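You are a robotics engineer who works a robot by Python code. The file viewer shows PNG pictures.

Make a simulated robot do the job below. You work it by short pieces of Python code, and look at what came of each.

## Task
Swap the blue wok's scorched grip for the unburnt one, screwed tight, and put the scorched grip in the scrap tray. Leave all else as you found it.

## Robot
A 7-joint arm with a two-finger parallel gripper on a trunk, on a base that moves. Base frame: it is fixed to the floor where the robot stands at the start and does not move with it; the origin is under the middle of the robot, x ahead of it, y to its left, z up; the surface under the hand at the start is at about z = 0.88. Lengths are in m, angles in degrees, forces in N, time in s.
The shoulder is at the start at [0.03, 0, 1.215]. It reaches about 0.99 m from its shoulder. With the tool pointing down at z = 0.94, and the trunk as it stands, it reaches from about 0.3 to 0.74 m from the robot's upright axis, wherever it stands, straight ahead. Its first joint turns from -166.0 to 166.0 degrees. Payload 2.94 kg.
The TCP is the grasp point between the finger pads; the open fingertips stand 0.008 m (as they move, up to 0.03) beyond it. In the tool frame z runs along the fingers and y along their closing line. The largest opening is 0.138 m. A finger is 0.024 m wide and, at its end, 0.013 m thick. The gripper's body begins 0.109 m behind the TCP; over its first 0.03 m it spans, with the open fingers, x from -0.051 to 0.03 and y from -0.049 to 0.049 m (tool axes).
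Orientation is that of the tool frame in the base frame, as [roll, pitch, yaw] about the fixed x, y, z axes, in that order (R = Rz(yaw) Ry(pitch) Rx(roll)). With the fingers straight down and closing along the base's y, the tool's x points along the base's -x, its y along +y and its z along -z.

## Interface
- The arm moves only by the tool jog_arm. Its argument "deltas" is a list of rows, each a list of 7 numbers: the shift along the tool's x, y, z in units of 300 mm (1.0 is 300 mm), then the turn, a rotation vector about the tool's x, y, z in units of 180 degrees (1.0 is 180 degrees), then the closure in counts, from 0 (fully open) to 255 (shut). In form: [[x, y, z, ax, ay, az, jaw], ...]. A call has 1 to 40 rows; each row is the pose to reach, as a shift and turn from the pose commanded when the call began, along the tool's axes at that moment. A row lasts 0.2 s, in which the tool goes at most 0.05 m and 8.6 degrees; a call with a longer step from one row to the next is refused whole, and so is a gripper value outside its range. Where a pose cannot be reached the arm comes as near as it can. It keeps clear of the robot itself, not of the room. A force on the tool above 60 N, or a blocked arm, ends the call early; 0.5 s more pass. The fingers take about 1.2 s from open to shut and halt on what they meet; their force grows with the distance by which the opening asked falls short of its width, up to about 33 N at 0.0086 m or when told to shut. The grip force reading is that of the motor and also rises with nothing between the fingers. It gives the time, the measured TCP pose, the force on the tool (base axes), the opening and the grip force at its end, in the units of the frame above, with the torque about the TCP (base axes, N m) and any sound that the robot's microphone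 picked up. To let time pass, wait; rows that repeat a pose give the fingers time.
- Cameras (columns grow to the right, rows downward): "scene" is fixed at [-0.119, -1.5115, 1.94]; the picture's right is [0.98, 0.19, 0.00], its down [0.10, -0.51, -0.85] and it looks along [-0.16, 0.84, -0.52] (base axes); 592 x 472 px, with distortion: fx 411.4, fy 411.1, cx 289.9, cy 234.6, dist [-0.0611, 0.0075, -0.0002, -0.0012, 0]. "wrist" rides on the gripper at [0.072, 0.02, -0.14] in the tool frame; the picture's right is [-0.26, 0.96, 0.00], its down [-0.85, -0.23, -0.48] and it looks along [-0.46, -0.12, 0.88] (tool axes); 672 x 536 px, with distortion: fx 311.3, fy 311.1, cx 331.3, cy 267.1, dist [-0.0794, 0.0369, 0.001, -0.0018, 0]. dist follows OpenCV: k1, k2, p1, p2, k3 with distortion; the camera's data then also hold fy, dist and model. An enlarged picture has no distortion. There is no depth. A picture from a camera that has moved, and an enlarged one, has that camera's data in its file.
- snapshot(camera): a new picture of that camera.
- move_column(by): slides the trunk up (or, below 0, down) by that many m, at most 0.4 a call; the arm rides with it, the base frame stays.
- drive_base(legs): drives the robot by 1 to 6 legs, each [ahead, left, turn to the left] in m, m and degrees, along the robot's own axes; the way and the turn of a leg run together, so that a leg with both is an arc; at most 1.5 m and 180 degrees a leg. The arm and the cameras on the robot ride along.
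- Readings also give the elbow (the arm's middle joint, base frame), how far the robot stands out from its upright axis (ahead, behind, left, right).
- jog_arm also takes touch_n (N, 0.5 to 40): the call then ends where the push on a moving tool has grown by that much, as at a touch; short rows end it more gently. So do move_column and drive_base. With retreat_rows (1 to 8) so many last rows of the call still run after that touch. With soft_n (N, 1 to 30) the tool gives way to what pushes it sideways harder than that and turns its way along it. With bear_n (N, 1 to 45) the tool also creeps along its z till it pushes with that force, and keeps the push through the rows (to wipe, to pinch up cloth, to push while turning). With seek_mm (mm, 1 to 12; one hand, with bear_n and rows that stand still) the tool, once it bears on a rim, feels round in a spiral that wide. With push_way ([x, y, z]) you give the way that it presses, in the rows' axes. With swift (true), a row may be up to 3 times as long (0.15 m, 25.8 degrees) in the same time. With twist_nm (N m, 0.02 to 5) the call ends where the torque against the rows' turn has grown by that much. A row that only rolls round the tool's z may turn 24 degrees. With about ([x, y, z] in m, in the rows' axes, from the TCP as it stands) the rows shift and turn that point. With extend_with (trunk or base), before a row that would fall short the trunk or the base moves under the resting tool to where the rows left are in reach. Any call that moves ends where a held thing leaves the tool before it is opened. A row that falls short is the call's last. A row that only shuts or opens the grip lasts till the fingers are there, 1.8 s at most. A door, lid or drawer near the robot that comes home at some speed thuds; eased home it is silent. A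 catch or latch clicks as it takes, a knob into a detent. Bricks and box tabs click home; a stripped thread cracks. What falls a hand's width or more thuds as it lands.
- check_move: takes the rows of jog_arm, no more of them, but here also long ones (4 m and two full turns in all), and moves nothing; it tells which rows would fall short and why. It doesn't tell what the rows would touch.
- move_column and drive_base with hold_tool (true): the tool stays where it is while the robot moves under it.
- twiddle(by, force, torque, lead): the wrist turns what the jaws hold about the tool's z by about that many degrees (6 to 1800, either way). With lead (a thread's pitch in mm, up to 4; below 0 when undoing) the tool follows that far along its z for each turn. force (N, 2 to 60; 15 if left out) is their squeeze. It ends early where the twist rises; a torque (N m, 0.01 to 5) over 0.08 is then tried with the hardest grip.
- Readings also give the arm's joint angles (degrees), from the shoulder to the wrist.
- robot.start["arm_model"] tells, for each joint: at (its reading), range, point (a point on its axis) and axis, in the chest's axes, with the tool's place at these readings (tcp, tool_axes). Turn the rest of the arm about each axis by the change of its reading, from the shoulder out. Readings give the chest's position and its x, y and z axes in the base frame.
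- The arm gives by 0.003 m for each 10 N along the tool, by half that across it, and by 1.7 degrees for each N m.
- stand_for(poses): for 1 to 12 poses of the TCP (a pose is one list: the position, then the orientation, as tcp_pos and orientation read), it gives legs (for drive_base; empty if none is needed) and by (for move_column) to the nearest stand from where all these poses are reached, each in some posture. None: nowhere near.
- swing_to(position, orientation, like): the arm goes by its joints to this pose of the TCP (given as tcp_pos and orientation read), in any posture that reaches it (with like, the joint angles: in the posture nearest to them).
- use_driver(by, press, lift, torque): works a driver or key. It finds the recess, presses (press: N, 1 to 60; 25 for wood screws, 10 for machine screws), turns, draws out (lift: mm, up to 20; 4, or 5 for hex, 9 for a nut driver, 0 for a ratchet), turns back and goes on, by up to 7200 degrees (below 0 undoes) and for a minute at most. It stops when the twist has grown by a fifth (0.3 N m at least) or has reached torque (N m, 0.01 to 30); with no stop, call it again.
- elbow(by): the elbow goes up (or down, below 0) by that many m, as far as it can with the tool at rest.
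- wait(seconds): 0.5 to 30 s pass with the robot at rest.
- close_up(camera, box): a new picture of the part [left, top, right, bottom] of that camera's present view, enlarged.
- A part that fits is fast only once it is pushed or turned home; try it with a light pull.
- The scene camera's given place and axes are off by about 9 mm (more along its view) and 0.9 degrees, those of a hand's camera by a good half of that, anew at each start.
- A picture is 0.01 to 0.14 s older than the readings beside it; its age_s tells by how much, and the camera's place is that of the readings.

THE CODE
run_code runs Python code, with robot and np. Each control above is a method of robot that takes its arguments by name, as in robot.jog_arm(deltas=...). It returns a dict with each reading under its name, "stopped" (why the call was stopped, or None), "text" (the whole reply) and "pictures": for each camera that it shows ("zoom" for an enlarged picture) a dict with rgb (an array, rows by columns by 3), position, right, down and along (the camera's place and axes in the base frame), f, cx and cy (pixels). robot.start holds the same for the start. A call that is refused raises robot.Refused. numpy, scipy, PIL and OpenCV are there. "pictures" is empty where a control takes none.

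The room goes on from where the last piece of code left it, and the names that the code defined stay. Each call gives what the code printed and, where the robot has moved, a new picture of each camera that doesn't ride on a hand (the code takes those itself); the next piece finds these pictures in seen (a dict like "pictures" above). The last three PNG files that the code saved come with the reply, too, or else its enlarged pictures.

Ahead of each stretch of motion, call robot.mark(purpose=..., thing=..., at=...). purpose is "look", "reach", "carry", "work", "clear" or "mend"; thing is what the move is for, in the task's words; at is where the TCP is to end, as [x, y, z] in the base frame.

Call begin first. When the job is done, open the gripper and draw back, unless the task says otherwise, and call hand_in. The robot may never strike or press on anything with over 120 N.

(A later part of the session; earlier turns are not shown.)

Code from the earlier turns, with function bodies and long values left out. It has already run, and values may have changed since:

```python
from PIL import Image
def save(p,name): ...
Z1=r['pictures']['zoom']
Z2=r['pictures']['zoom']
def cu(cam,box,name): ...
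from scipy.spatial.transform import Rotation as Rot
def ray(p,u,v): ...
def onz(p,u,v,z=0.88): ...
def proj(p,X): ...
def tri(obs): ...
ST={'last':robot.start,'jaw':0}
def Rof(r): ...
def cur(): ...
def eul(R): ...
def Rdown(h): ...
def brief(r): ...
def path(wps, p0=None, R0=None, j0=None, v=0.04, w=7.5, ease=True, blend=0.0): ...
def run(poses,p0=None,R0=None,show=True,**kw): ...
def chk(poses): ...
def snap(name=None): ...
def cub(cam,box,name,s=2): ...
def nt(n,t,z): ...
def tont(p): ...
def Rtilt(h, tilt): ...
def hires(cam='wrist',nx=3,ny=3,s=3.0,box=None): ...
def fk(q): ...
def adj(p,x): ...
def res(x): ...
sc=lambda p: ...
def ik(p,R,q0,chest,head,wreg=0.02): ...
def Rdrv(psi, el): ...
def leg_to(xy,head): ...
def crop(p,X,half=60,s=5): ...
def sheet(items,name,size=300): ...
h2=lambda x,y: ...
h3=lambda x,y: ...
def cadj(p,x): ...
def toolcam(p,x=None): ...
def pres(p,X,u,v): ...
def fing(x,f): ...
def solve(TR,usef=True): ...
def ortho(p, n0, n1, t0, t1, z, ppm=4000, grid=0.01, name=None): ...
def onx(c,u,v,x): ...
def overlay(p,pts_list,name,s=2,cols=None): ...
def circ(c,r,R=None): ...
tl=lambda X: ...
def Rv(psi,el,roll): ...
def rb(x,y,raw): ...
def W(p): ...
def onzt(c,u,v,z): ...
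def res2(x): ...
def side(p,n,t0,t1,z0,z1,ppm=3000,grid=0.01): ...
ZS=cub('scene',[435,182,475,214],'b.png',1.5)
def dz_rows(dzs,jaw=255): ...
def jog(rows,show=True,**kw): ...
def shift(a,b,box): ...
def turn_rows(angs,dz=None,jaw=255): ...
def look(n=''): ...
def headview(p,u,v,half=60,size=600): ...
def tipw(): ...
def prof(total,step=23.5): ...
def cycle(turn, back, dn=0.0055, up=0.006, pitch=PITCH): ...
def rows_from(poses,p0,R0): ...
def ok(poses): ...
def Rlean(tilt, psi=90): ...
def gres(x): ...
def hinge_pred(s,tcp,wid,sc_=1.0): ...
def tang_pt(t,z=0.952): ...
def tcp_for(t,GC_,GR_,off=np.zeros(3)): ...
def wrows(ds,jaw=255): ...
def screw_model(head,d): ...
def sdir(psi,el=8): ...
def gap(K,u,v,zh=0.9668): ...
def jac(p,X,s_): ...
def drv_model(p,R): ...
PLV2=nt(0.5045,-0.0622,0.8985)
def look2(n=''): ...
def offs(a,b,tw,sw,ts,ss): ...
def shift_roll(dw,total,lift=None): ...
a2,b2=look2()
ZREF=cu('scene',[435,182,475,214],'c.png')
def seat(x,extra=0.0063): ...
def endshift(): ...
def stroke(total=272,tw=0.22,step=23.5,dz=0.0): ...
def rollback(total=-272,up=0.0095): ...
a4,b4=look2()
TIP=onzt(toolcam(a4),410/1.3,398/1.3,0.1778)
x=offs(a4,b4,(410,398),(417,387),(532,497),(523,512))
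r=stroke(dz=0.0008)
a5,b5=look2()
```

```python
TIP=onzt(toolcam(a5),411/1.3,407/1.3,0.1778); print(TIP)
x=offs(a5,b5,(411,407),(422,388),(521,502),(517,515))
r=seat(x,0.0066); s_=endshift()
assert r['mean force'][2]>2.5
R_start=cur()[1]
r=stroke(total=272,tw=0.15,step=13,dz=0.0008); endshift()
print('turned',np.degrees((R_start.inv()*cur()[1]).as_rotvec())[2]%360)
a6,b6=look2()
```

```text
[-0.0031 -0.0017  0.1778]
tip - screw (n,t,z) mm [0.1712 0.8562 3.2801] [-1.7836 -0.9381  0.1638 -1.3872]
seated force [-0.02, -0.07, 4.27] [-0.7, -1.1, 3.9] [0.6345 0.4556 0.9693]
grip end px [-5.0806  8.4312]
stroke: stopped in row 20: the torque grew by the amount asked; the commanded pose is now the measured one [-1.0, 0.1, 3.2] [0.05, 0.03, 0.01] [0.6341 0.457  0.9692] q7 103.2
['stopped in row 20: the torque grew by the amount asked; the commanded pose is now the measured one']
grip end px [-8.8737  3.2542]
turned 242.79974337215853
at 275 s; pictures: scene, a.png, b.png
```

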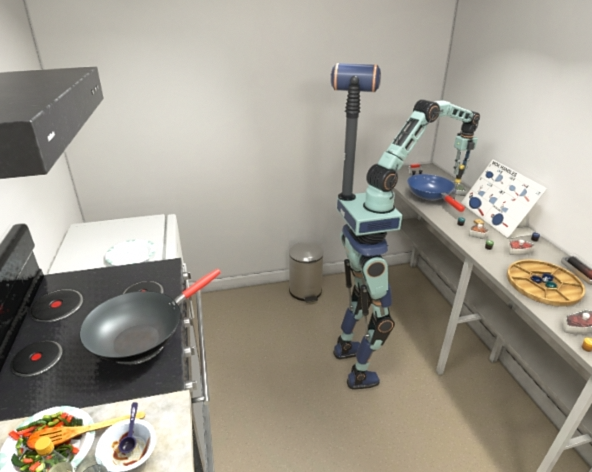

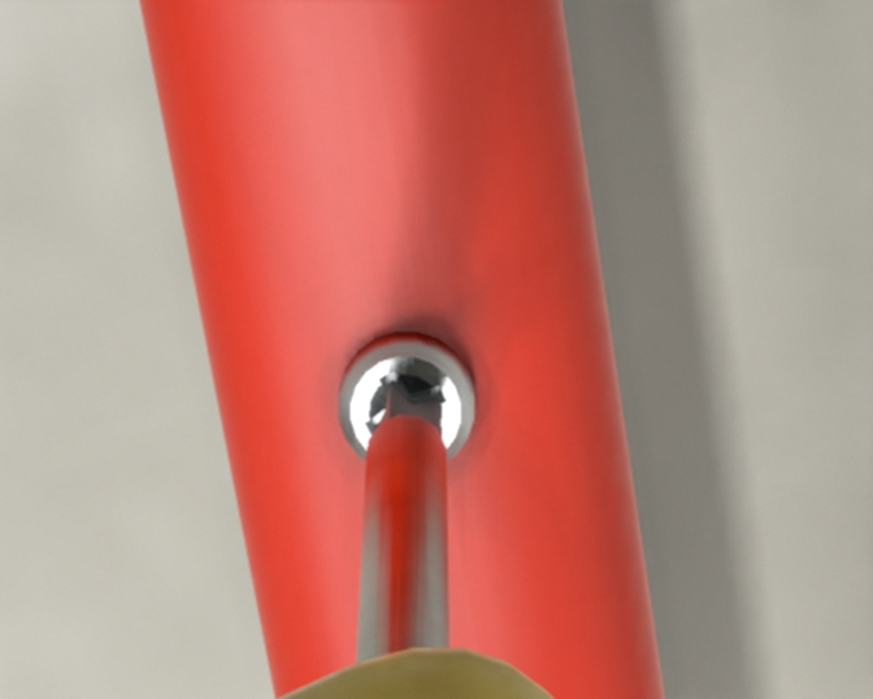

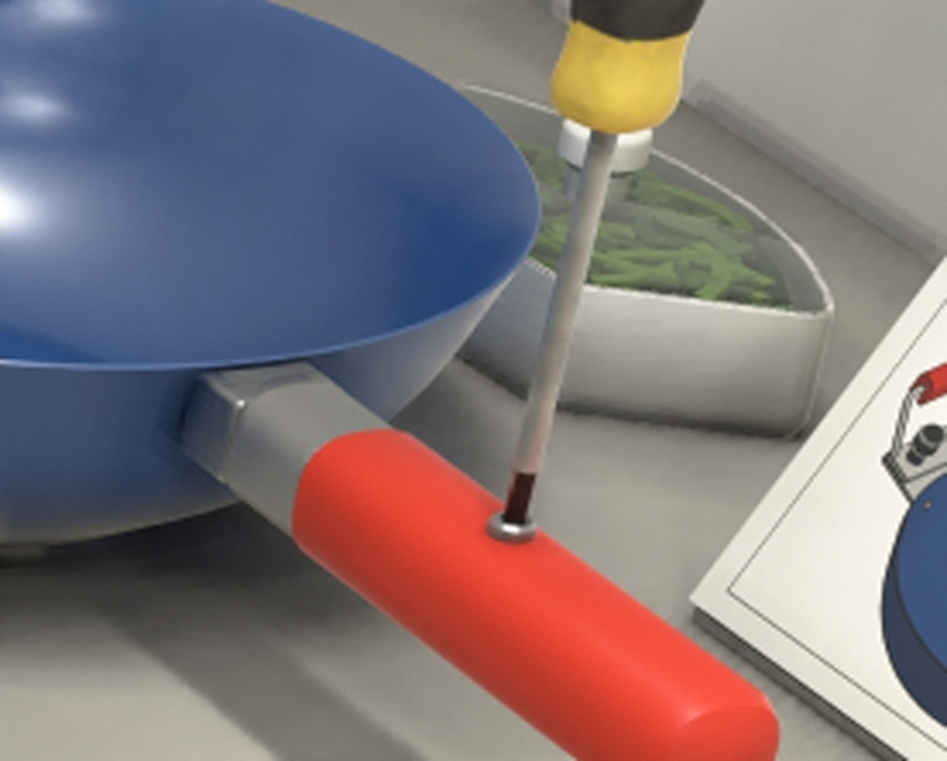

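```python
R_s=cur()[1]
rows=turn_rows([0,0,2,4,6,8,10,12],[0.001,0.002,0.002,0.002,0.002,0.002,0.002,0.002])
r=jog(rows,about=TIP.tolist(),twist_nm=0.3); print(r['stopped']); print('turned',np.degrees((R_s.inv()*cur()[1]).as_rotvec())[2]); endshift()
a7,b7=look2()
```

```text
t: 278.0
tcp_pos: [0.4065, 0.6709, 1.1453]
orientation: [-179.6, 0.2, 107.4]
contact_force: [-1.3, 0.1, 2.9]
moment: [-0.08, 0.12, 0.19]
grip_width: 0.0334
grasp_force: 33.0

None
turned 11.600879875744576
grip end px [-13.3948  11.566 ]
at 278 s; pictures: scene, a.png, b.png
```

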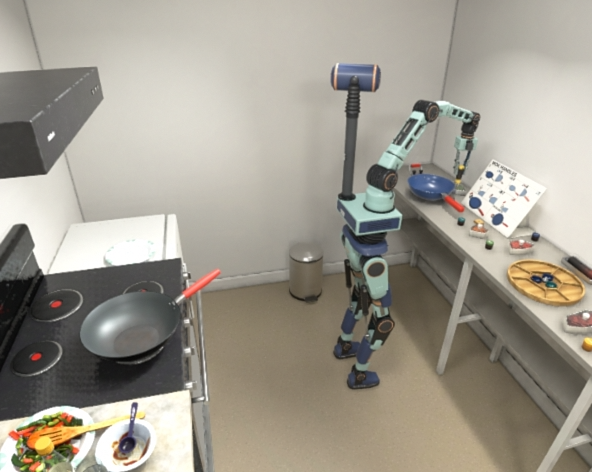

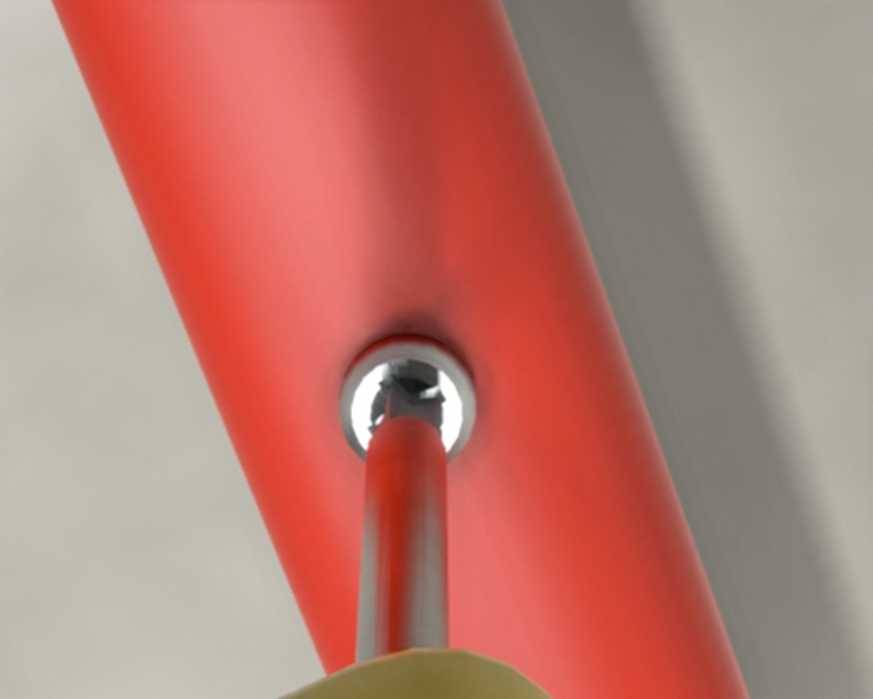

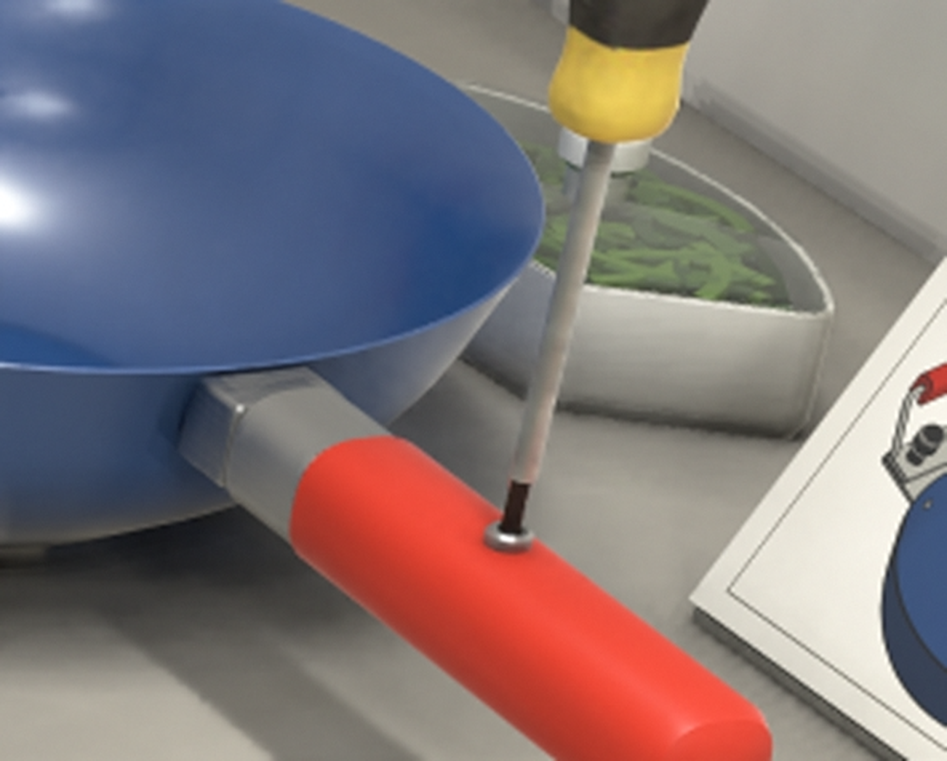

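```python
R_s=cur()[1]
rows=turn_rows([2,4,6,8,10,12,14,14],[0]*8)
r=jog(rows,about=TIP.tolist(),twist_nm=0.15); print(r['stopped']); print('turned',np.degrees((R_s.inv()*cur()[1]).as_rotvec())[2]); endshift()
a8,b8=look2()
```

```text
t: 279.9
tcp_pos: [0.4081, 0.6708, 1.1462]
orientation: [-179.4, 0.5, 93.4]
contact_force: [0.1, -1.5, 4.0]
moment: [-0.18, 0.22, 0.14]
grip_width: 0.0334
grasp_force: 33.0

None
turned 14.001839739912695
grip end px [-14.0905  13.7245]
at 280 s; pictures: scene, a.png, b.png
```

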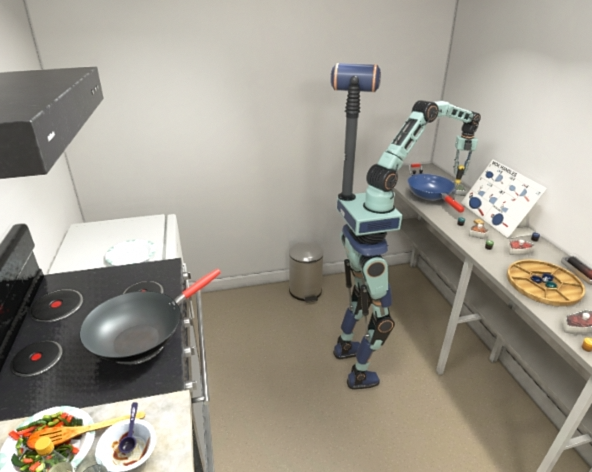

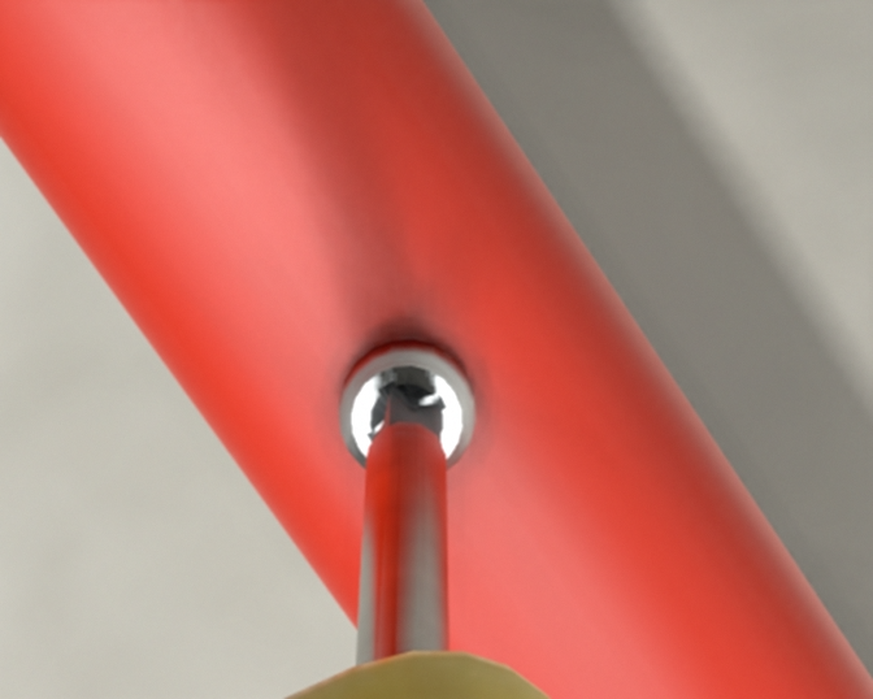

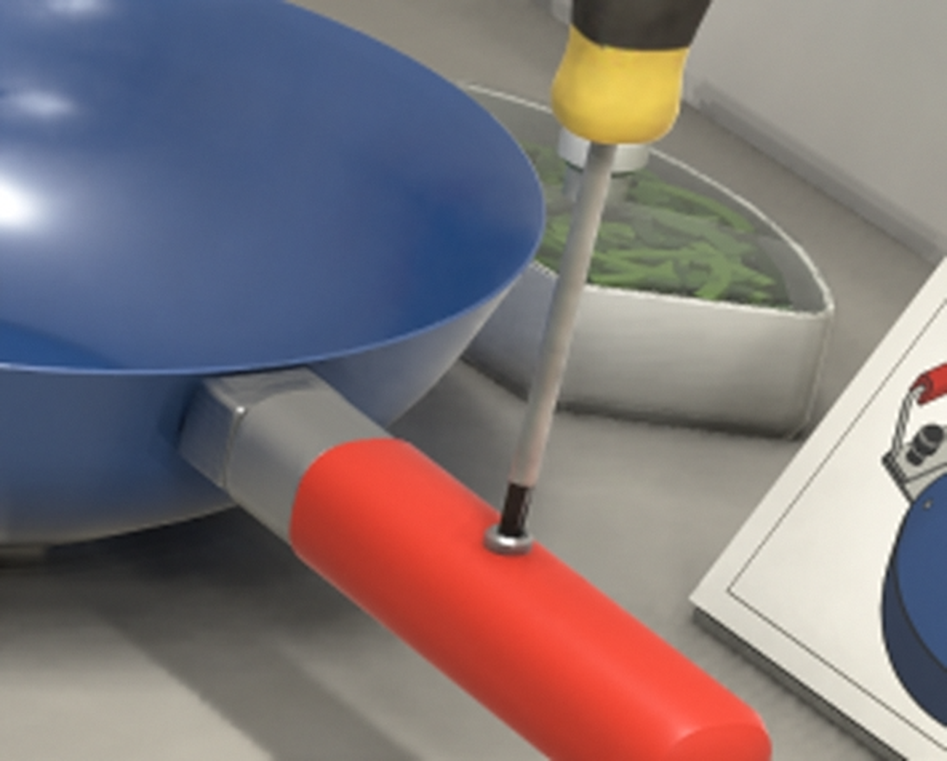

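```python
print(ST['last']['text'])
R_s=cur()[1]
rows=turn_rows([3,6,9,12,15,18,21,24,27,30,30],[0]*11)
r=jog(rows,about=TIP.tolist(),twist_nm=0.16,show=False); print(r['text']); print('turned',np.degrees((R_s.inv()*cur()[1]).as_rotvec())[2]); endshift()
a9,b9=look2()
```

```text
t: 279.9
tcp_pos: [0.4081, 0.6708, 1.1462]
orientation: [-179.4, 0.5, 93.4]
contact_force: [0.1, -1.5, 4.0]
moment: [-0.18, 0.22, 0.14]
grip_width: 0.0334
grasp_force: 33.0
joint angles: [-23.2, 37.2, -7.4, 70.6, 4.6, 73.3, 126.6]
elbow: [0.1483, 0.4485, 1.4876]
joints allow a turn about the tool's z of: [50.0, -330.0]
trunk travel left (down, up): [-0.444, 0.01]
robot x, y, heading: [-0.0498, 0.2609, 24.1]
stands out: [0.651, 0.283, 0.289, 0.283]
chest position: [-0.0477, 0.2606, 1.2243]
chest axes: [[0.9126, 0.4088, 0.0006], [-0.4088, 0.9126, 0.0002], [-0.0004, -0.0004, 1.0]]
t: 284.1
tcp_pos: [0.4095, 0.6686, 1.1454]
orientation: [-179.1, 0.7, 63.5]
contact_force: [-1.7, 0.2, 3.9]
moment: [-0.12, 0.25, 0.3]
grip_width: 0.0334
grasp_force: 32.7
joint angles: [-26.3, 37.5, -13.6, 70.8, 9.1, 73.6, 153.4]
elbow: [0.1435, 0.4612, 1.4885]
joints allow a turn about the tool's z of: [20.0, -360.0]
trunk travel left (down, up): [-0.444, 0.01]
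robot x, y, heading: [-0.0498, 0.2609, 24.1]
stands out: [0.677, 0.283, 0.289, 0.283]
chest position: [-0.0474, 0.2608, 1.2243]
chest axes: [[0.9126, 0.4088, 0.0002], [-0.4088, 0.9126, 0.0002], [-0.0002, -0.0002, 1.0]]
turned 29.898477378788076
grip end px [-21.7536  14.3169]
at 284 s; pictures: scene, a.png, b.png
```

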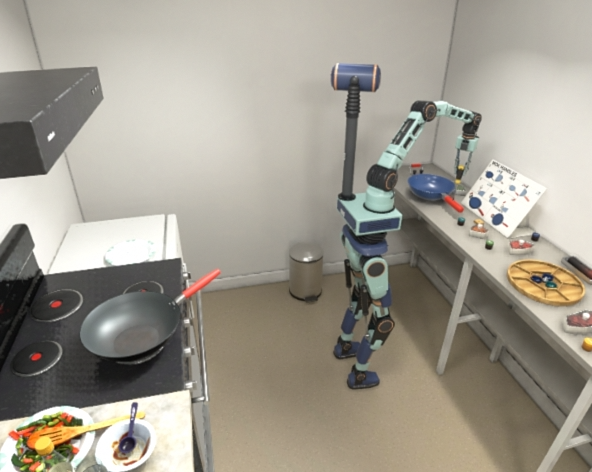

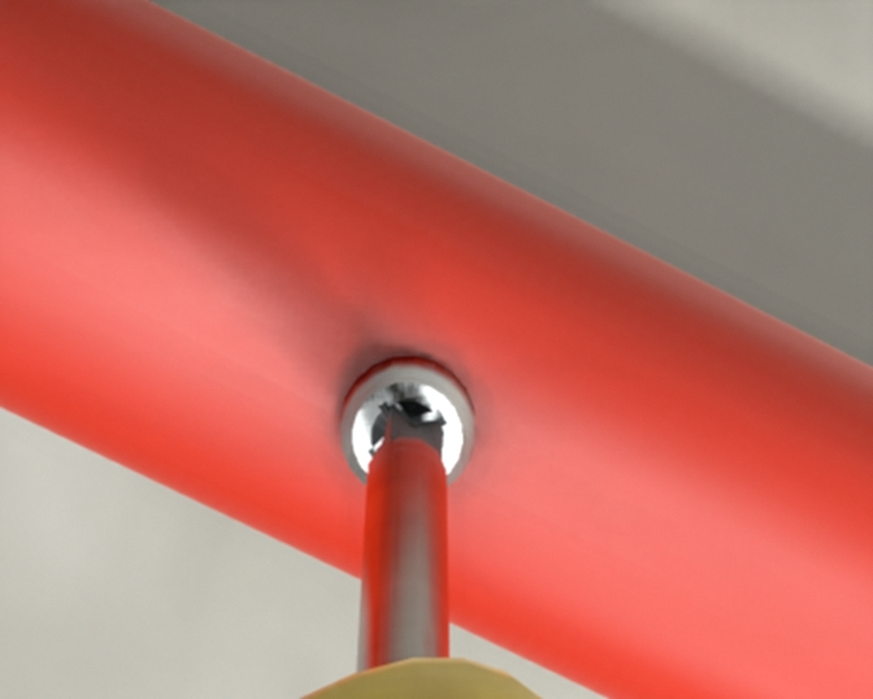

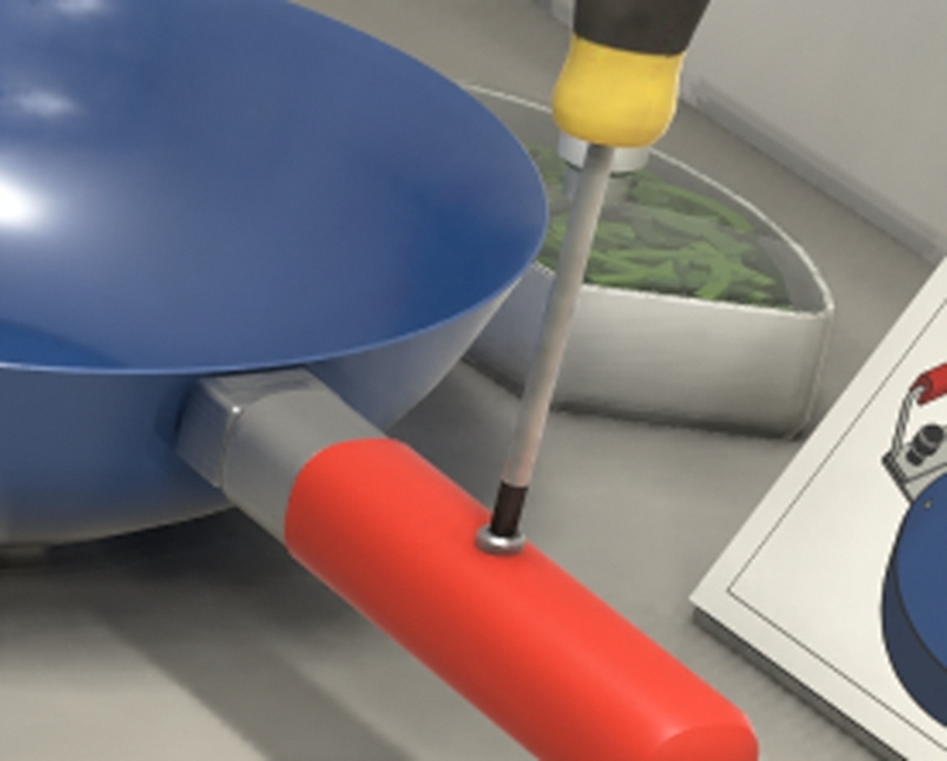

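```python
robot.mark(purpose='clear',thing="screw",at=(cur()[0]+[0,0,0.02]).tolist())
r=jog(turn_rows([-1.5,-2,-2,-2,-2],[-0.002,-0.005,-0.009,-0.015,-0.022]),about=TIP.tolist(),show=False); print(r['text']); endshift()
a10,b10=look2()
Image.fromarray(np.hstack([headview(ZS,272,259,32,500),headview(robot.close_up(camera='scene',box=[435,182,475,214])['pictures']['zoom'],266,259,32,500)])).save('c.png')
```

```text
t: 285.5
tcp_pos: [0.4104, 0.6703, 1.1654]
orientation: [179.9, 0.4, 64.7]
contact_force: [0.4, 0.1, -0.5]
moment: [0.02, 0.01, 0.01]
grip_width: 0.0334
grasp_force: 32.7
joint angles: [-26.7, 36.6, -13.9, 68.8, 8.2, 75.9, 152.8]
elbow: [0.1362, 0.4568, 1.4936]
joints allow a turn about the tool's z of: [30.0, -360.0]
trunk travel left (down, up): [-0.444, 0.01]
robot x, y, heading: [-0.0498, 0.2609, 24.1]
stands out: [0.676, 0.283, 0.289, 0.283]
chest position: [-0.0472, 0.2612, 1.2243]
chest axes: [[0.9126, 0.4088, -0.0002], [-0.4088, 0.9126, -0.0001], [0.0001, 0.0002, 1.0]]
grip end px [-13.4092   1.9091]
at 285 s; pictures: scene, a.png, b.png, c.png
```

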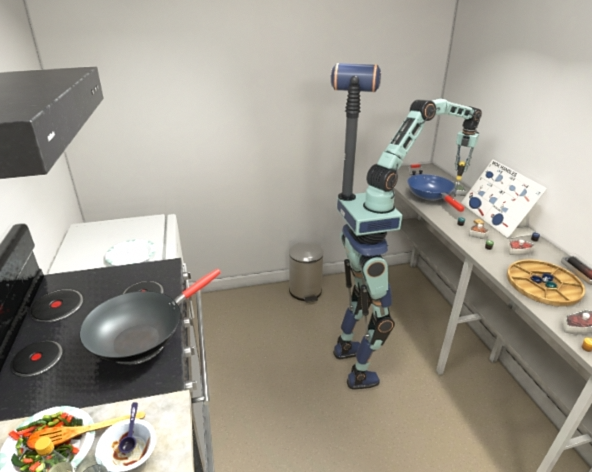

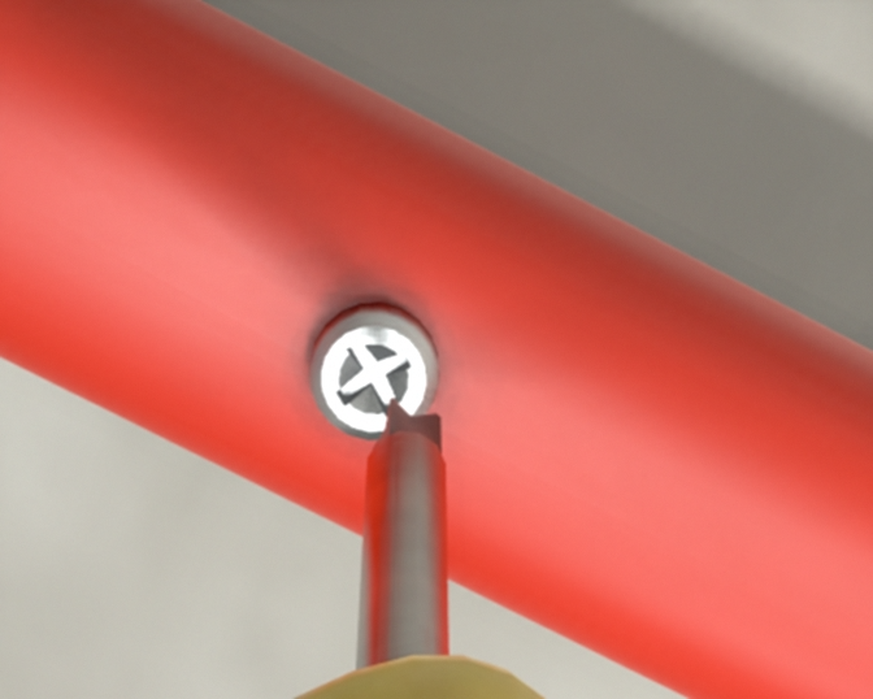

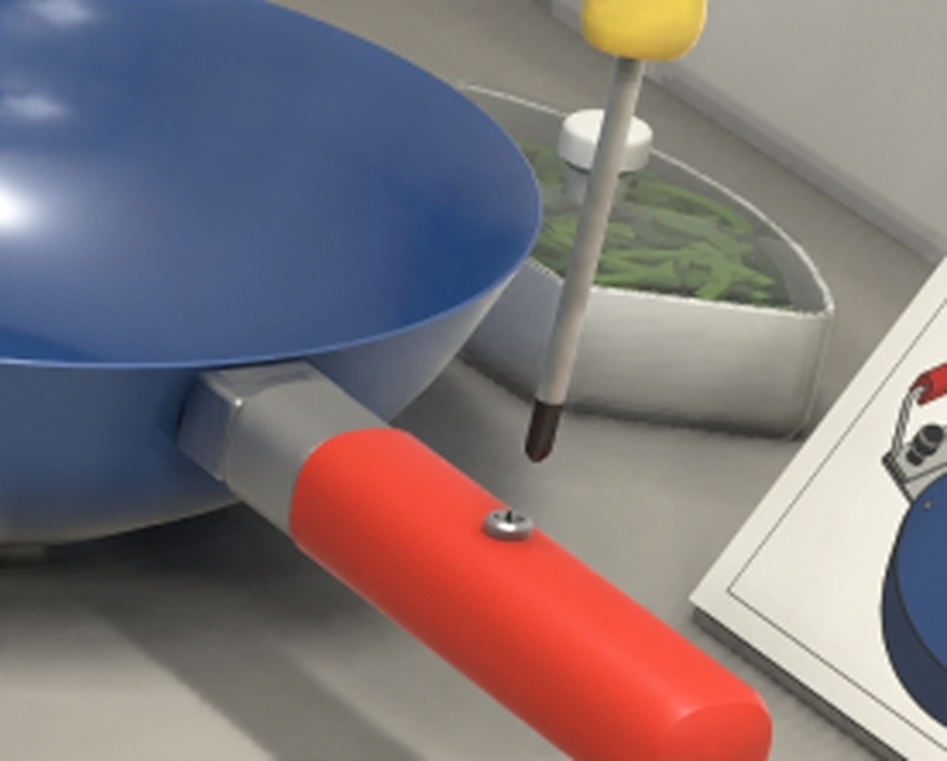

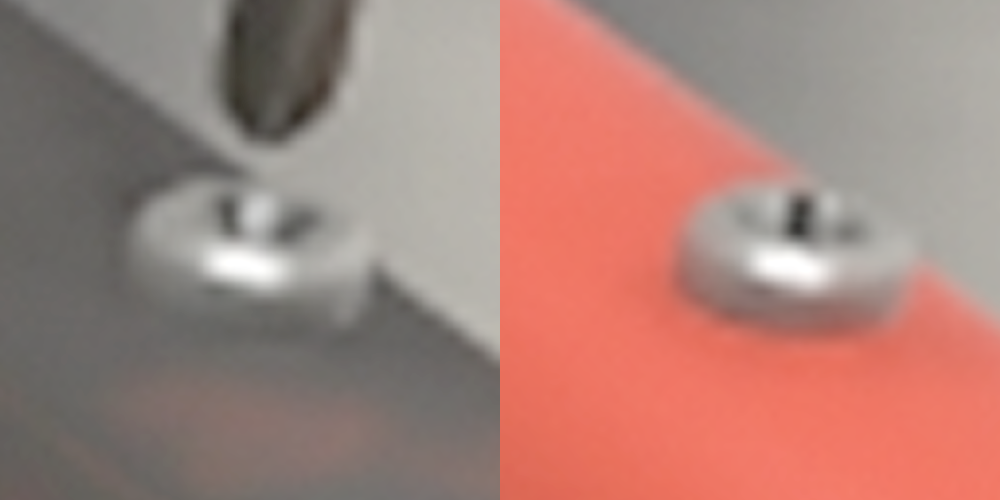

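```python
print(onzt(toolcam(a10),412/1.3,430/1.3,0.1778))
p0,R0=cur()
RLV3=Rdrv(34.2,2.6)
ps=path([(p0+[0,0,0.02],Rv(34,90,12),255),(nt(0.62,0.25,1.17),Rv(34,68,8),255),(nt(0.535,0.0,1.04),Rv(34,25,2),255),(PLV2+[0,0,0.04],Rv(34.2,4.5,0),255),(PLV2+[0,0,0.007],RLV3,255)],v=0.045,w=7.5,blend=0.8); ok(ps)
robot.mark(purpose='carry',thing='screwdriver',at=PLV2.tolist())
r=run(ps,show=False); print(r['stopped'],tont(cur()[0]))
r=run(path([(PLV2-[0,0,0.002],RLV3,255)],v=0.003,ease=False),touch_n=2.5,show=False); brief(r); print(tont(cur()[0]))
F52=cu('wrist',[245,170,415,325],'b.png')
overlay(toolcam(F52),drv_model(np.zeros(3),Rot.identity()),'b.png',1.2);
```

```text
[-0.0049 -0.0021  0.1778]
None [ 0.5064 -0.0616  0.9028]
  stopped stopped in row 3: the force on the tool changed by as much as was asked; the commanded pose now lies on the row's line, as far along as the tool got
  t 290.6
  tcp_pos [0.4881, 0.1384, 0.8987]
  orientation [179.6, -87.9, 57.9]
  contact_force [0.0, -0.9, 0.6]
  moment [-0.03, 0.0, 0.01]
  grip_width 0.0334
  grasp_force 32.8
  joint angles [67.2, 84.3, -2.9, 75.7, 79.9, 94.4, 19.2]
  elbow [0.2425, 0.0244, 1.2237]
  trunk travel left (down, up) [-0.444, 0.01]
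  robot x, y, heading [-0.0498, 0.2609, 24.1]
[ 0.5034 -0.0633  0.8987]
at 291 s; pictures: scene, b.png
```

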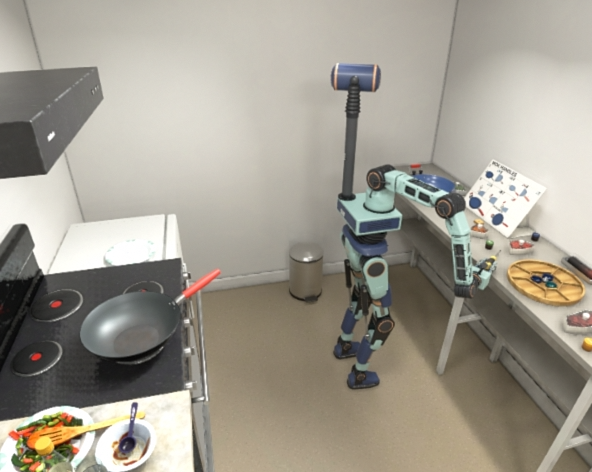

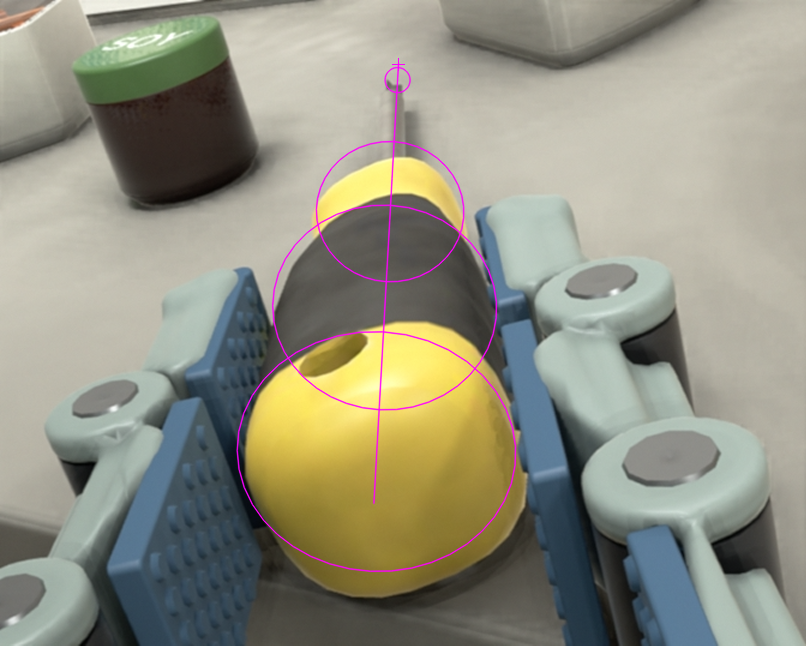

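```python
p0,R0=cur()
Rs=Rdrv(34.6,50); pset=nt(0.5042,-0.063,0.9148)
ps=[(p0,R0,172)]+path([((p0+pset)/2+[0,0,0.004],Rdrv(34.5,27),172),(pset,Rs,172)],j0=172,w=7.5)
ok(ps)
robot.mark(purpose='reach',thing='screwdriver',at=pset.tolist())
r=run(ps+[(pset,Rs,255)],show=False); brief(r); print(tont(cur()[0]))
W53=snap('w53.png')
```

```text
stopped None
  t 293.9
  tcp_pos [0.4894, 0.1383, 0.9158]
  orientation [-179.9, -39.7, 57.6]
  contact_force [-0.2, 0.4, -0.7]
  moment [0.07, 0.01, -0.03]
  grip_width 0.0341
  grasp_force 33.0
  joint angles [43.7, 54.2, -19.0, 99.2, 72.6, 59.2, 33.6]
  elbow [0.2714, 0.1601, 1.4085]
  trunk travel left (down, up) [-0.444, 0.01]
  robot x, y, heading [-0.0498, 0.2609, 24.1]
[ 0.5045 -0.0639  0.9158]
at 294 s; pictures: scene, w53.png
```

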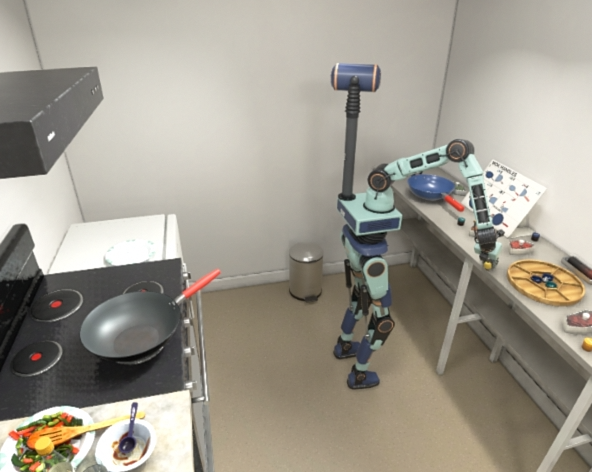

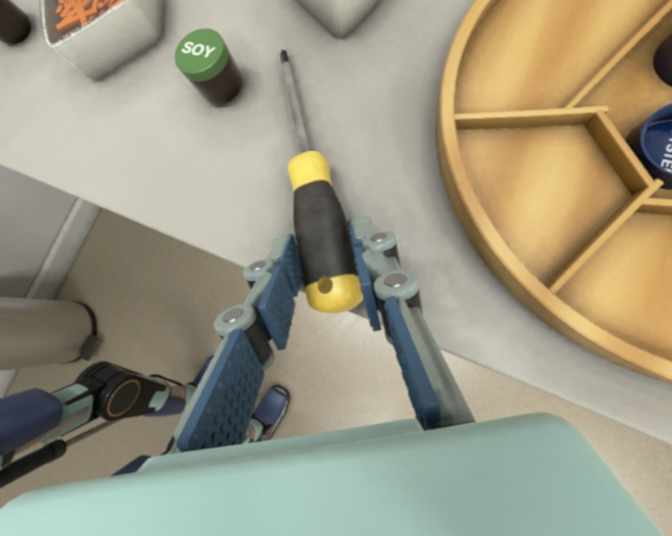

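```python
p0,R0=cur()
Rg=Rdrv(87.8,50); pg=nt(0.5252,-0.026,0.9158)
ps=path([(p0+[0,0,0.045],Rdrv(39,50),255),(pg+[0,0,0.042],Rdrv(83,50),255),(pg+[0,0,0.006],Rg,255)],v=0.03,w=7,blend=0.8); ok(ps)
robot.mark(purpose='carry',thing='screwdriver',at=pg.tolist())
r=run(ps,show=False); print(r['stopped'],r['grip_width'],tont(cur()[0]))
r=run(path([(pg-[0,0,0.003],Rg,255)],v=0.003,ease=False),touch_n=2.5,show=False); brief(r); print(tont(cur()[0]))
W54=snap('w54.png')
```

```text
None 0.0341 [ 0.5252 -0.0244  0.9221]
  stopped stopped in row 4: the force on the tool changed by as much as was asked; the commanded pose now lies on the row's line, as far along as the tool got
  t 298.0
  tcp_pos [0.4935, 0.1812, 0.9155]
  orientation [179.9, -40.1, 111.0]
  contact_force [0.4, 0.4, 0.3]
  moment [-0.05, 0.01, -0.01]
  grip_width 0.0341
  grasp_force 33.0
  joint angles [38.6, 69.1, -18.2, 63.7, 43.0, 85.8, 24.9]
  elbow [0.3135, 0.1751, 1.325]
  trunk travel left (down, up) [-0.445, 0.009]
  robot x, y, heading [-0.0498, 0.2609, 24.1]
[ 0.5251 -0.026   0.9155]
at 298 s; pictures: scene, w54.png
```

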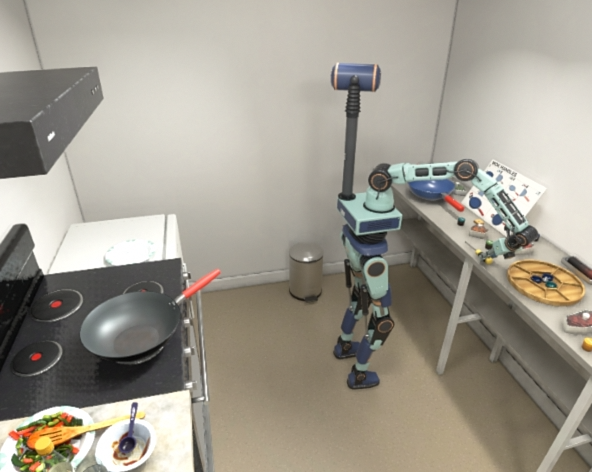

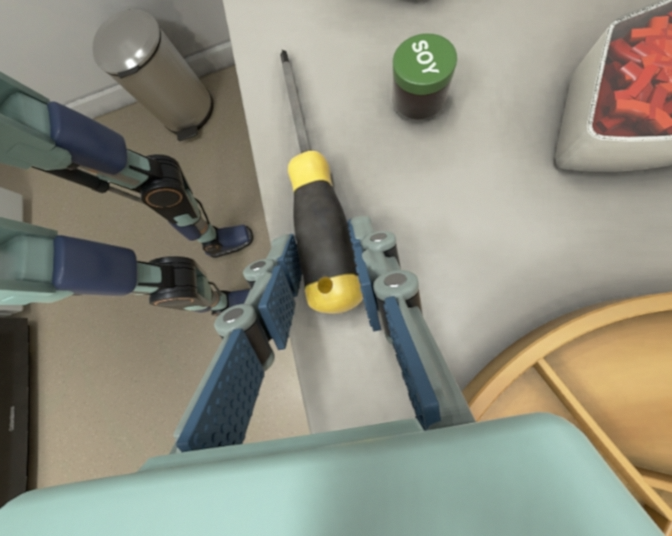

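```python
p0,R0=cur(); z0=R0.apply([0,0,1])
tgt=nt(0.45,0.03,1.16)
ps=[(p0,R0,160)]+path([(p0-0.05*z0+[0,0,0.02],R0,150),(tgt,Rdown(-15),0)],j0=160,v=0.04,w=8,blend=0.8); ok(ps)
robot.mark(purpose='clear',thing='screwdriver',at=tgt.tolist())
r=run(ps,show=False); print(r['text'])
W55=snap('w55.png')
E1=robot.close_up(camera='scene',box=[400,140,550,260])['pictures']['zoom']; E2=robot.close_up(camera='scene',box=[450,220,592,360])['pictures']['zoom']
Image.fromarray(np.vstack([np.hstack([Z1['rgb'],E1['rgb']]),np.hstack([Z2['rgb'],E2['rgb']])])).save('a.png')
E3=cub('scene',[405,160,485,225],'b.png',1.5)
```

```text
t: 301.3
tcp_pos: [0.4025, 0.2028, 1.161]
orientation: [-179.8, 0.0, 165.2]
contact_force: [-0.4, 0.1, 0.5]
moment: [-0.02, 0.01, 0.0]
grip_width: 0.1382
grasp_force: 0.0
joint angles: [13.2, 12.3, -23.2, 107.1, 5.3, 61.7, 0.5]
elbow: [0.0861, 0.2826, 1.5704]
joints allow a turn about the tool's z of: [220.0, -180.0]
trunk travel left (down, up): [-0.445, 0.009]
robot x, y, heading: [-0.0498, 0.2609, 24.1]
stands out: [0.451, 0.283, 0.289, 0.314]
chest position: [-0.048, 0.2615, 1.2246]
chest axes: [[0.9126, 0.4088, -0.0002], [-0.4088, 0.9126, -0.0001], [0.0002, 0.0002, 1.0]]
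at 301 s; pictures: scene, w55.png, a.png, b.png
```

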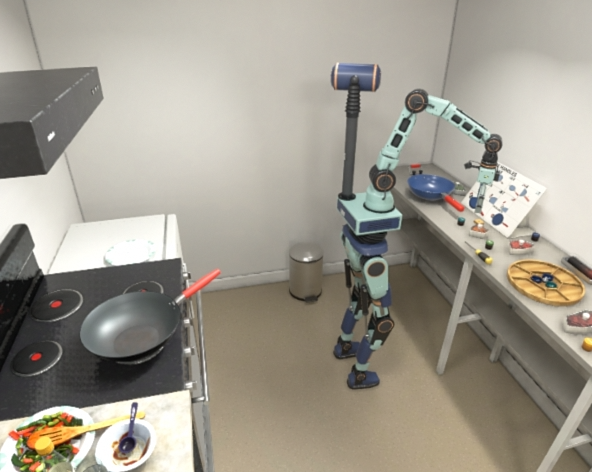

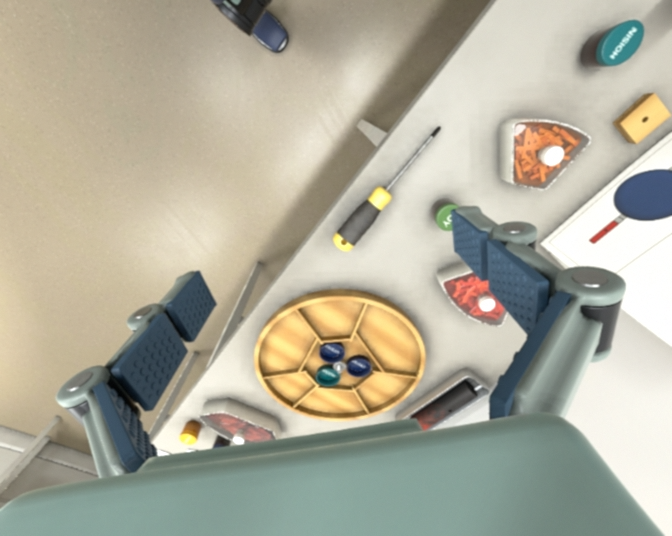

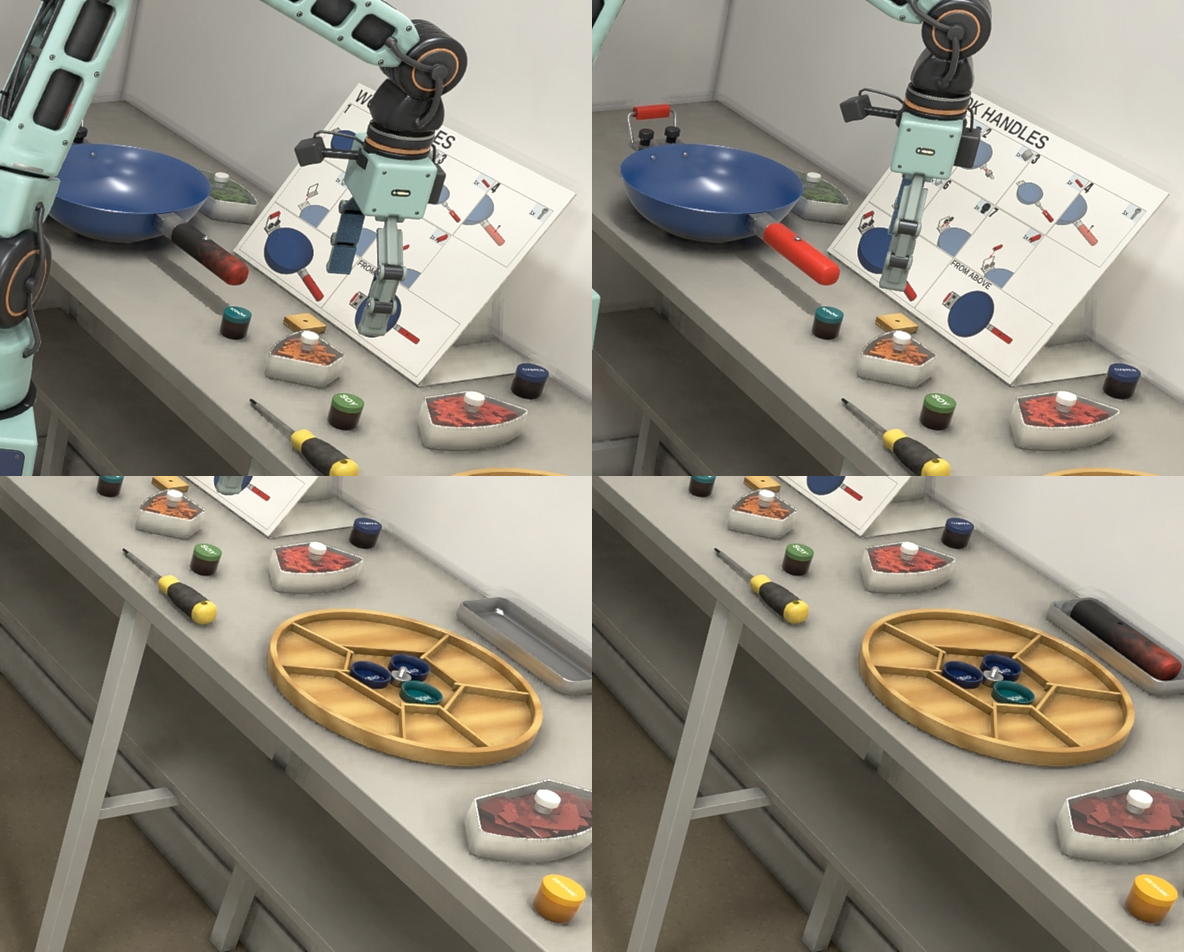

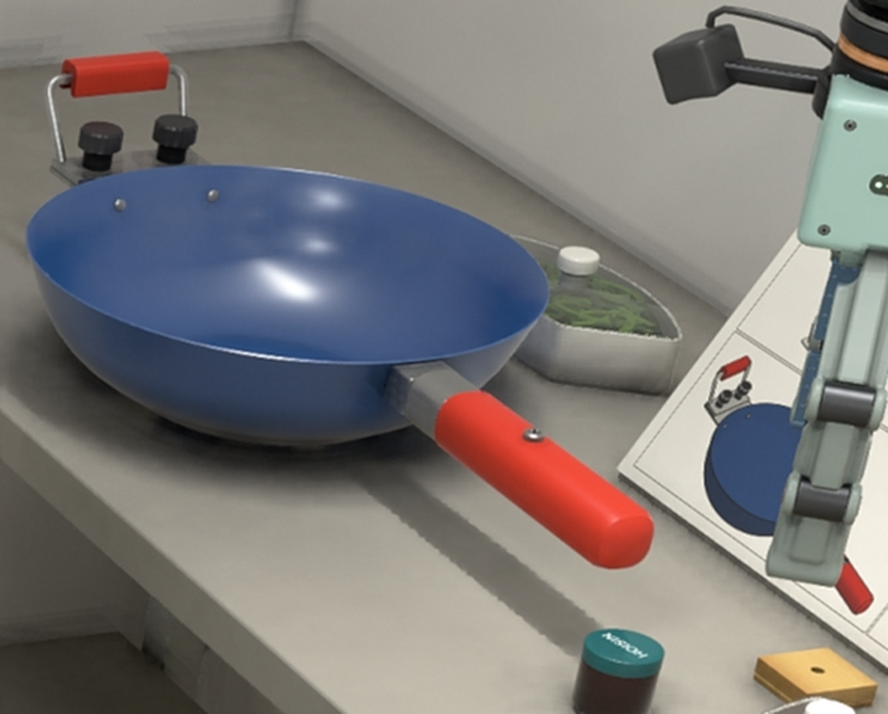

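Request:
hand_in()

```text
Handed in.
```

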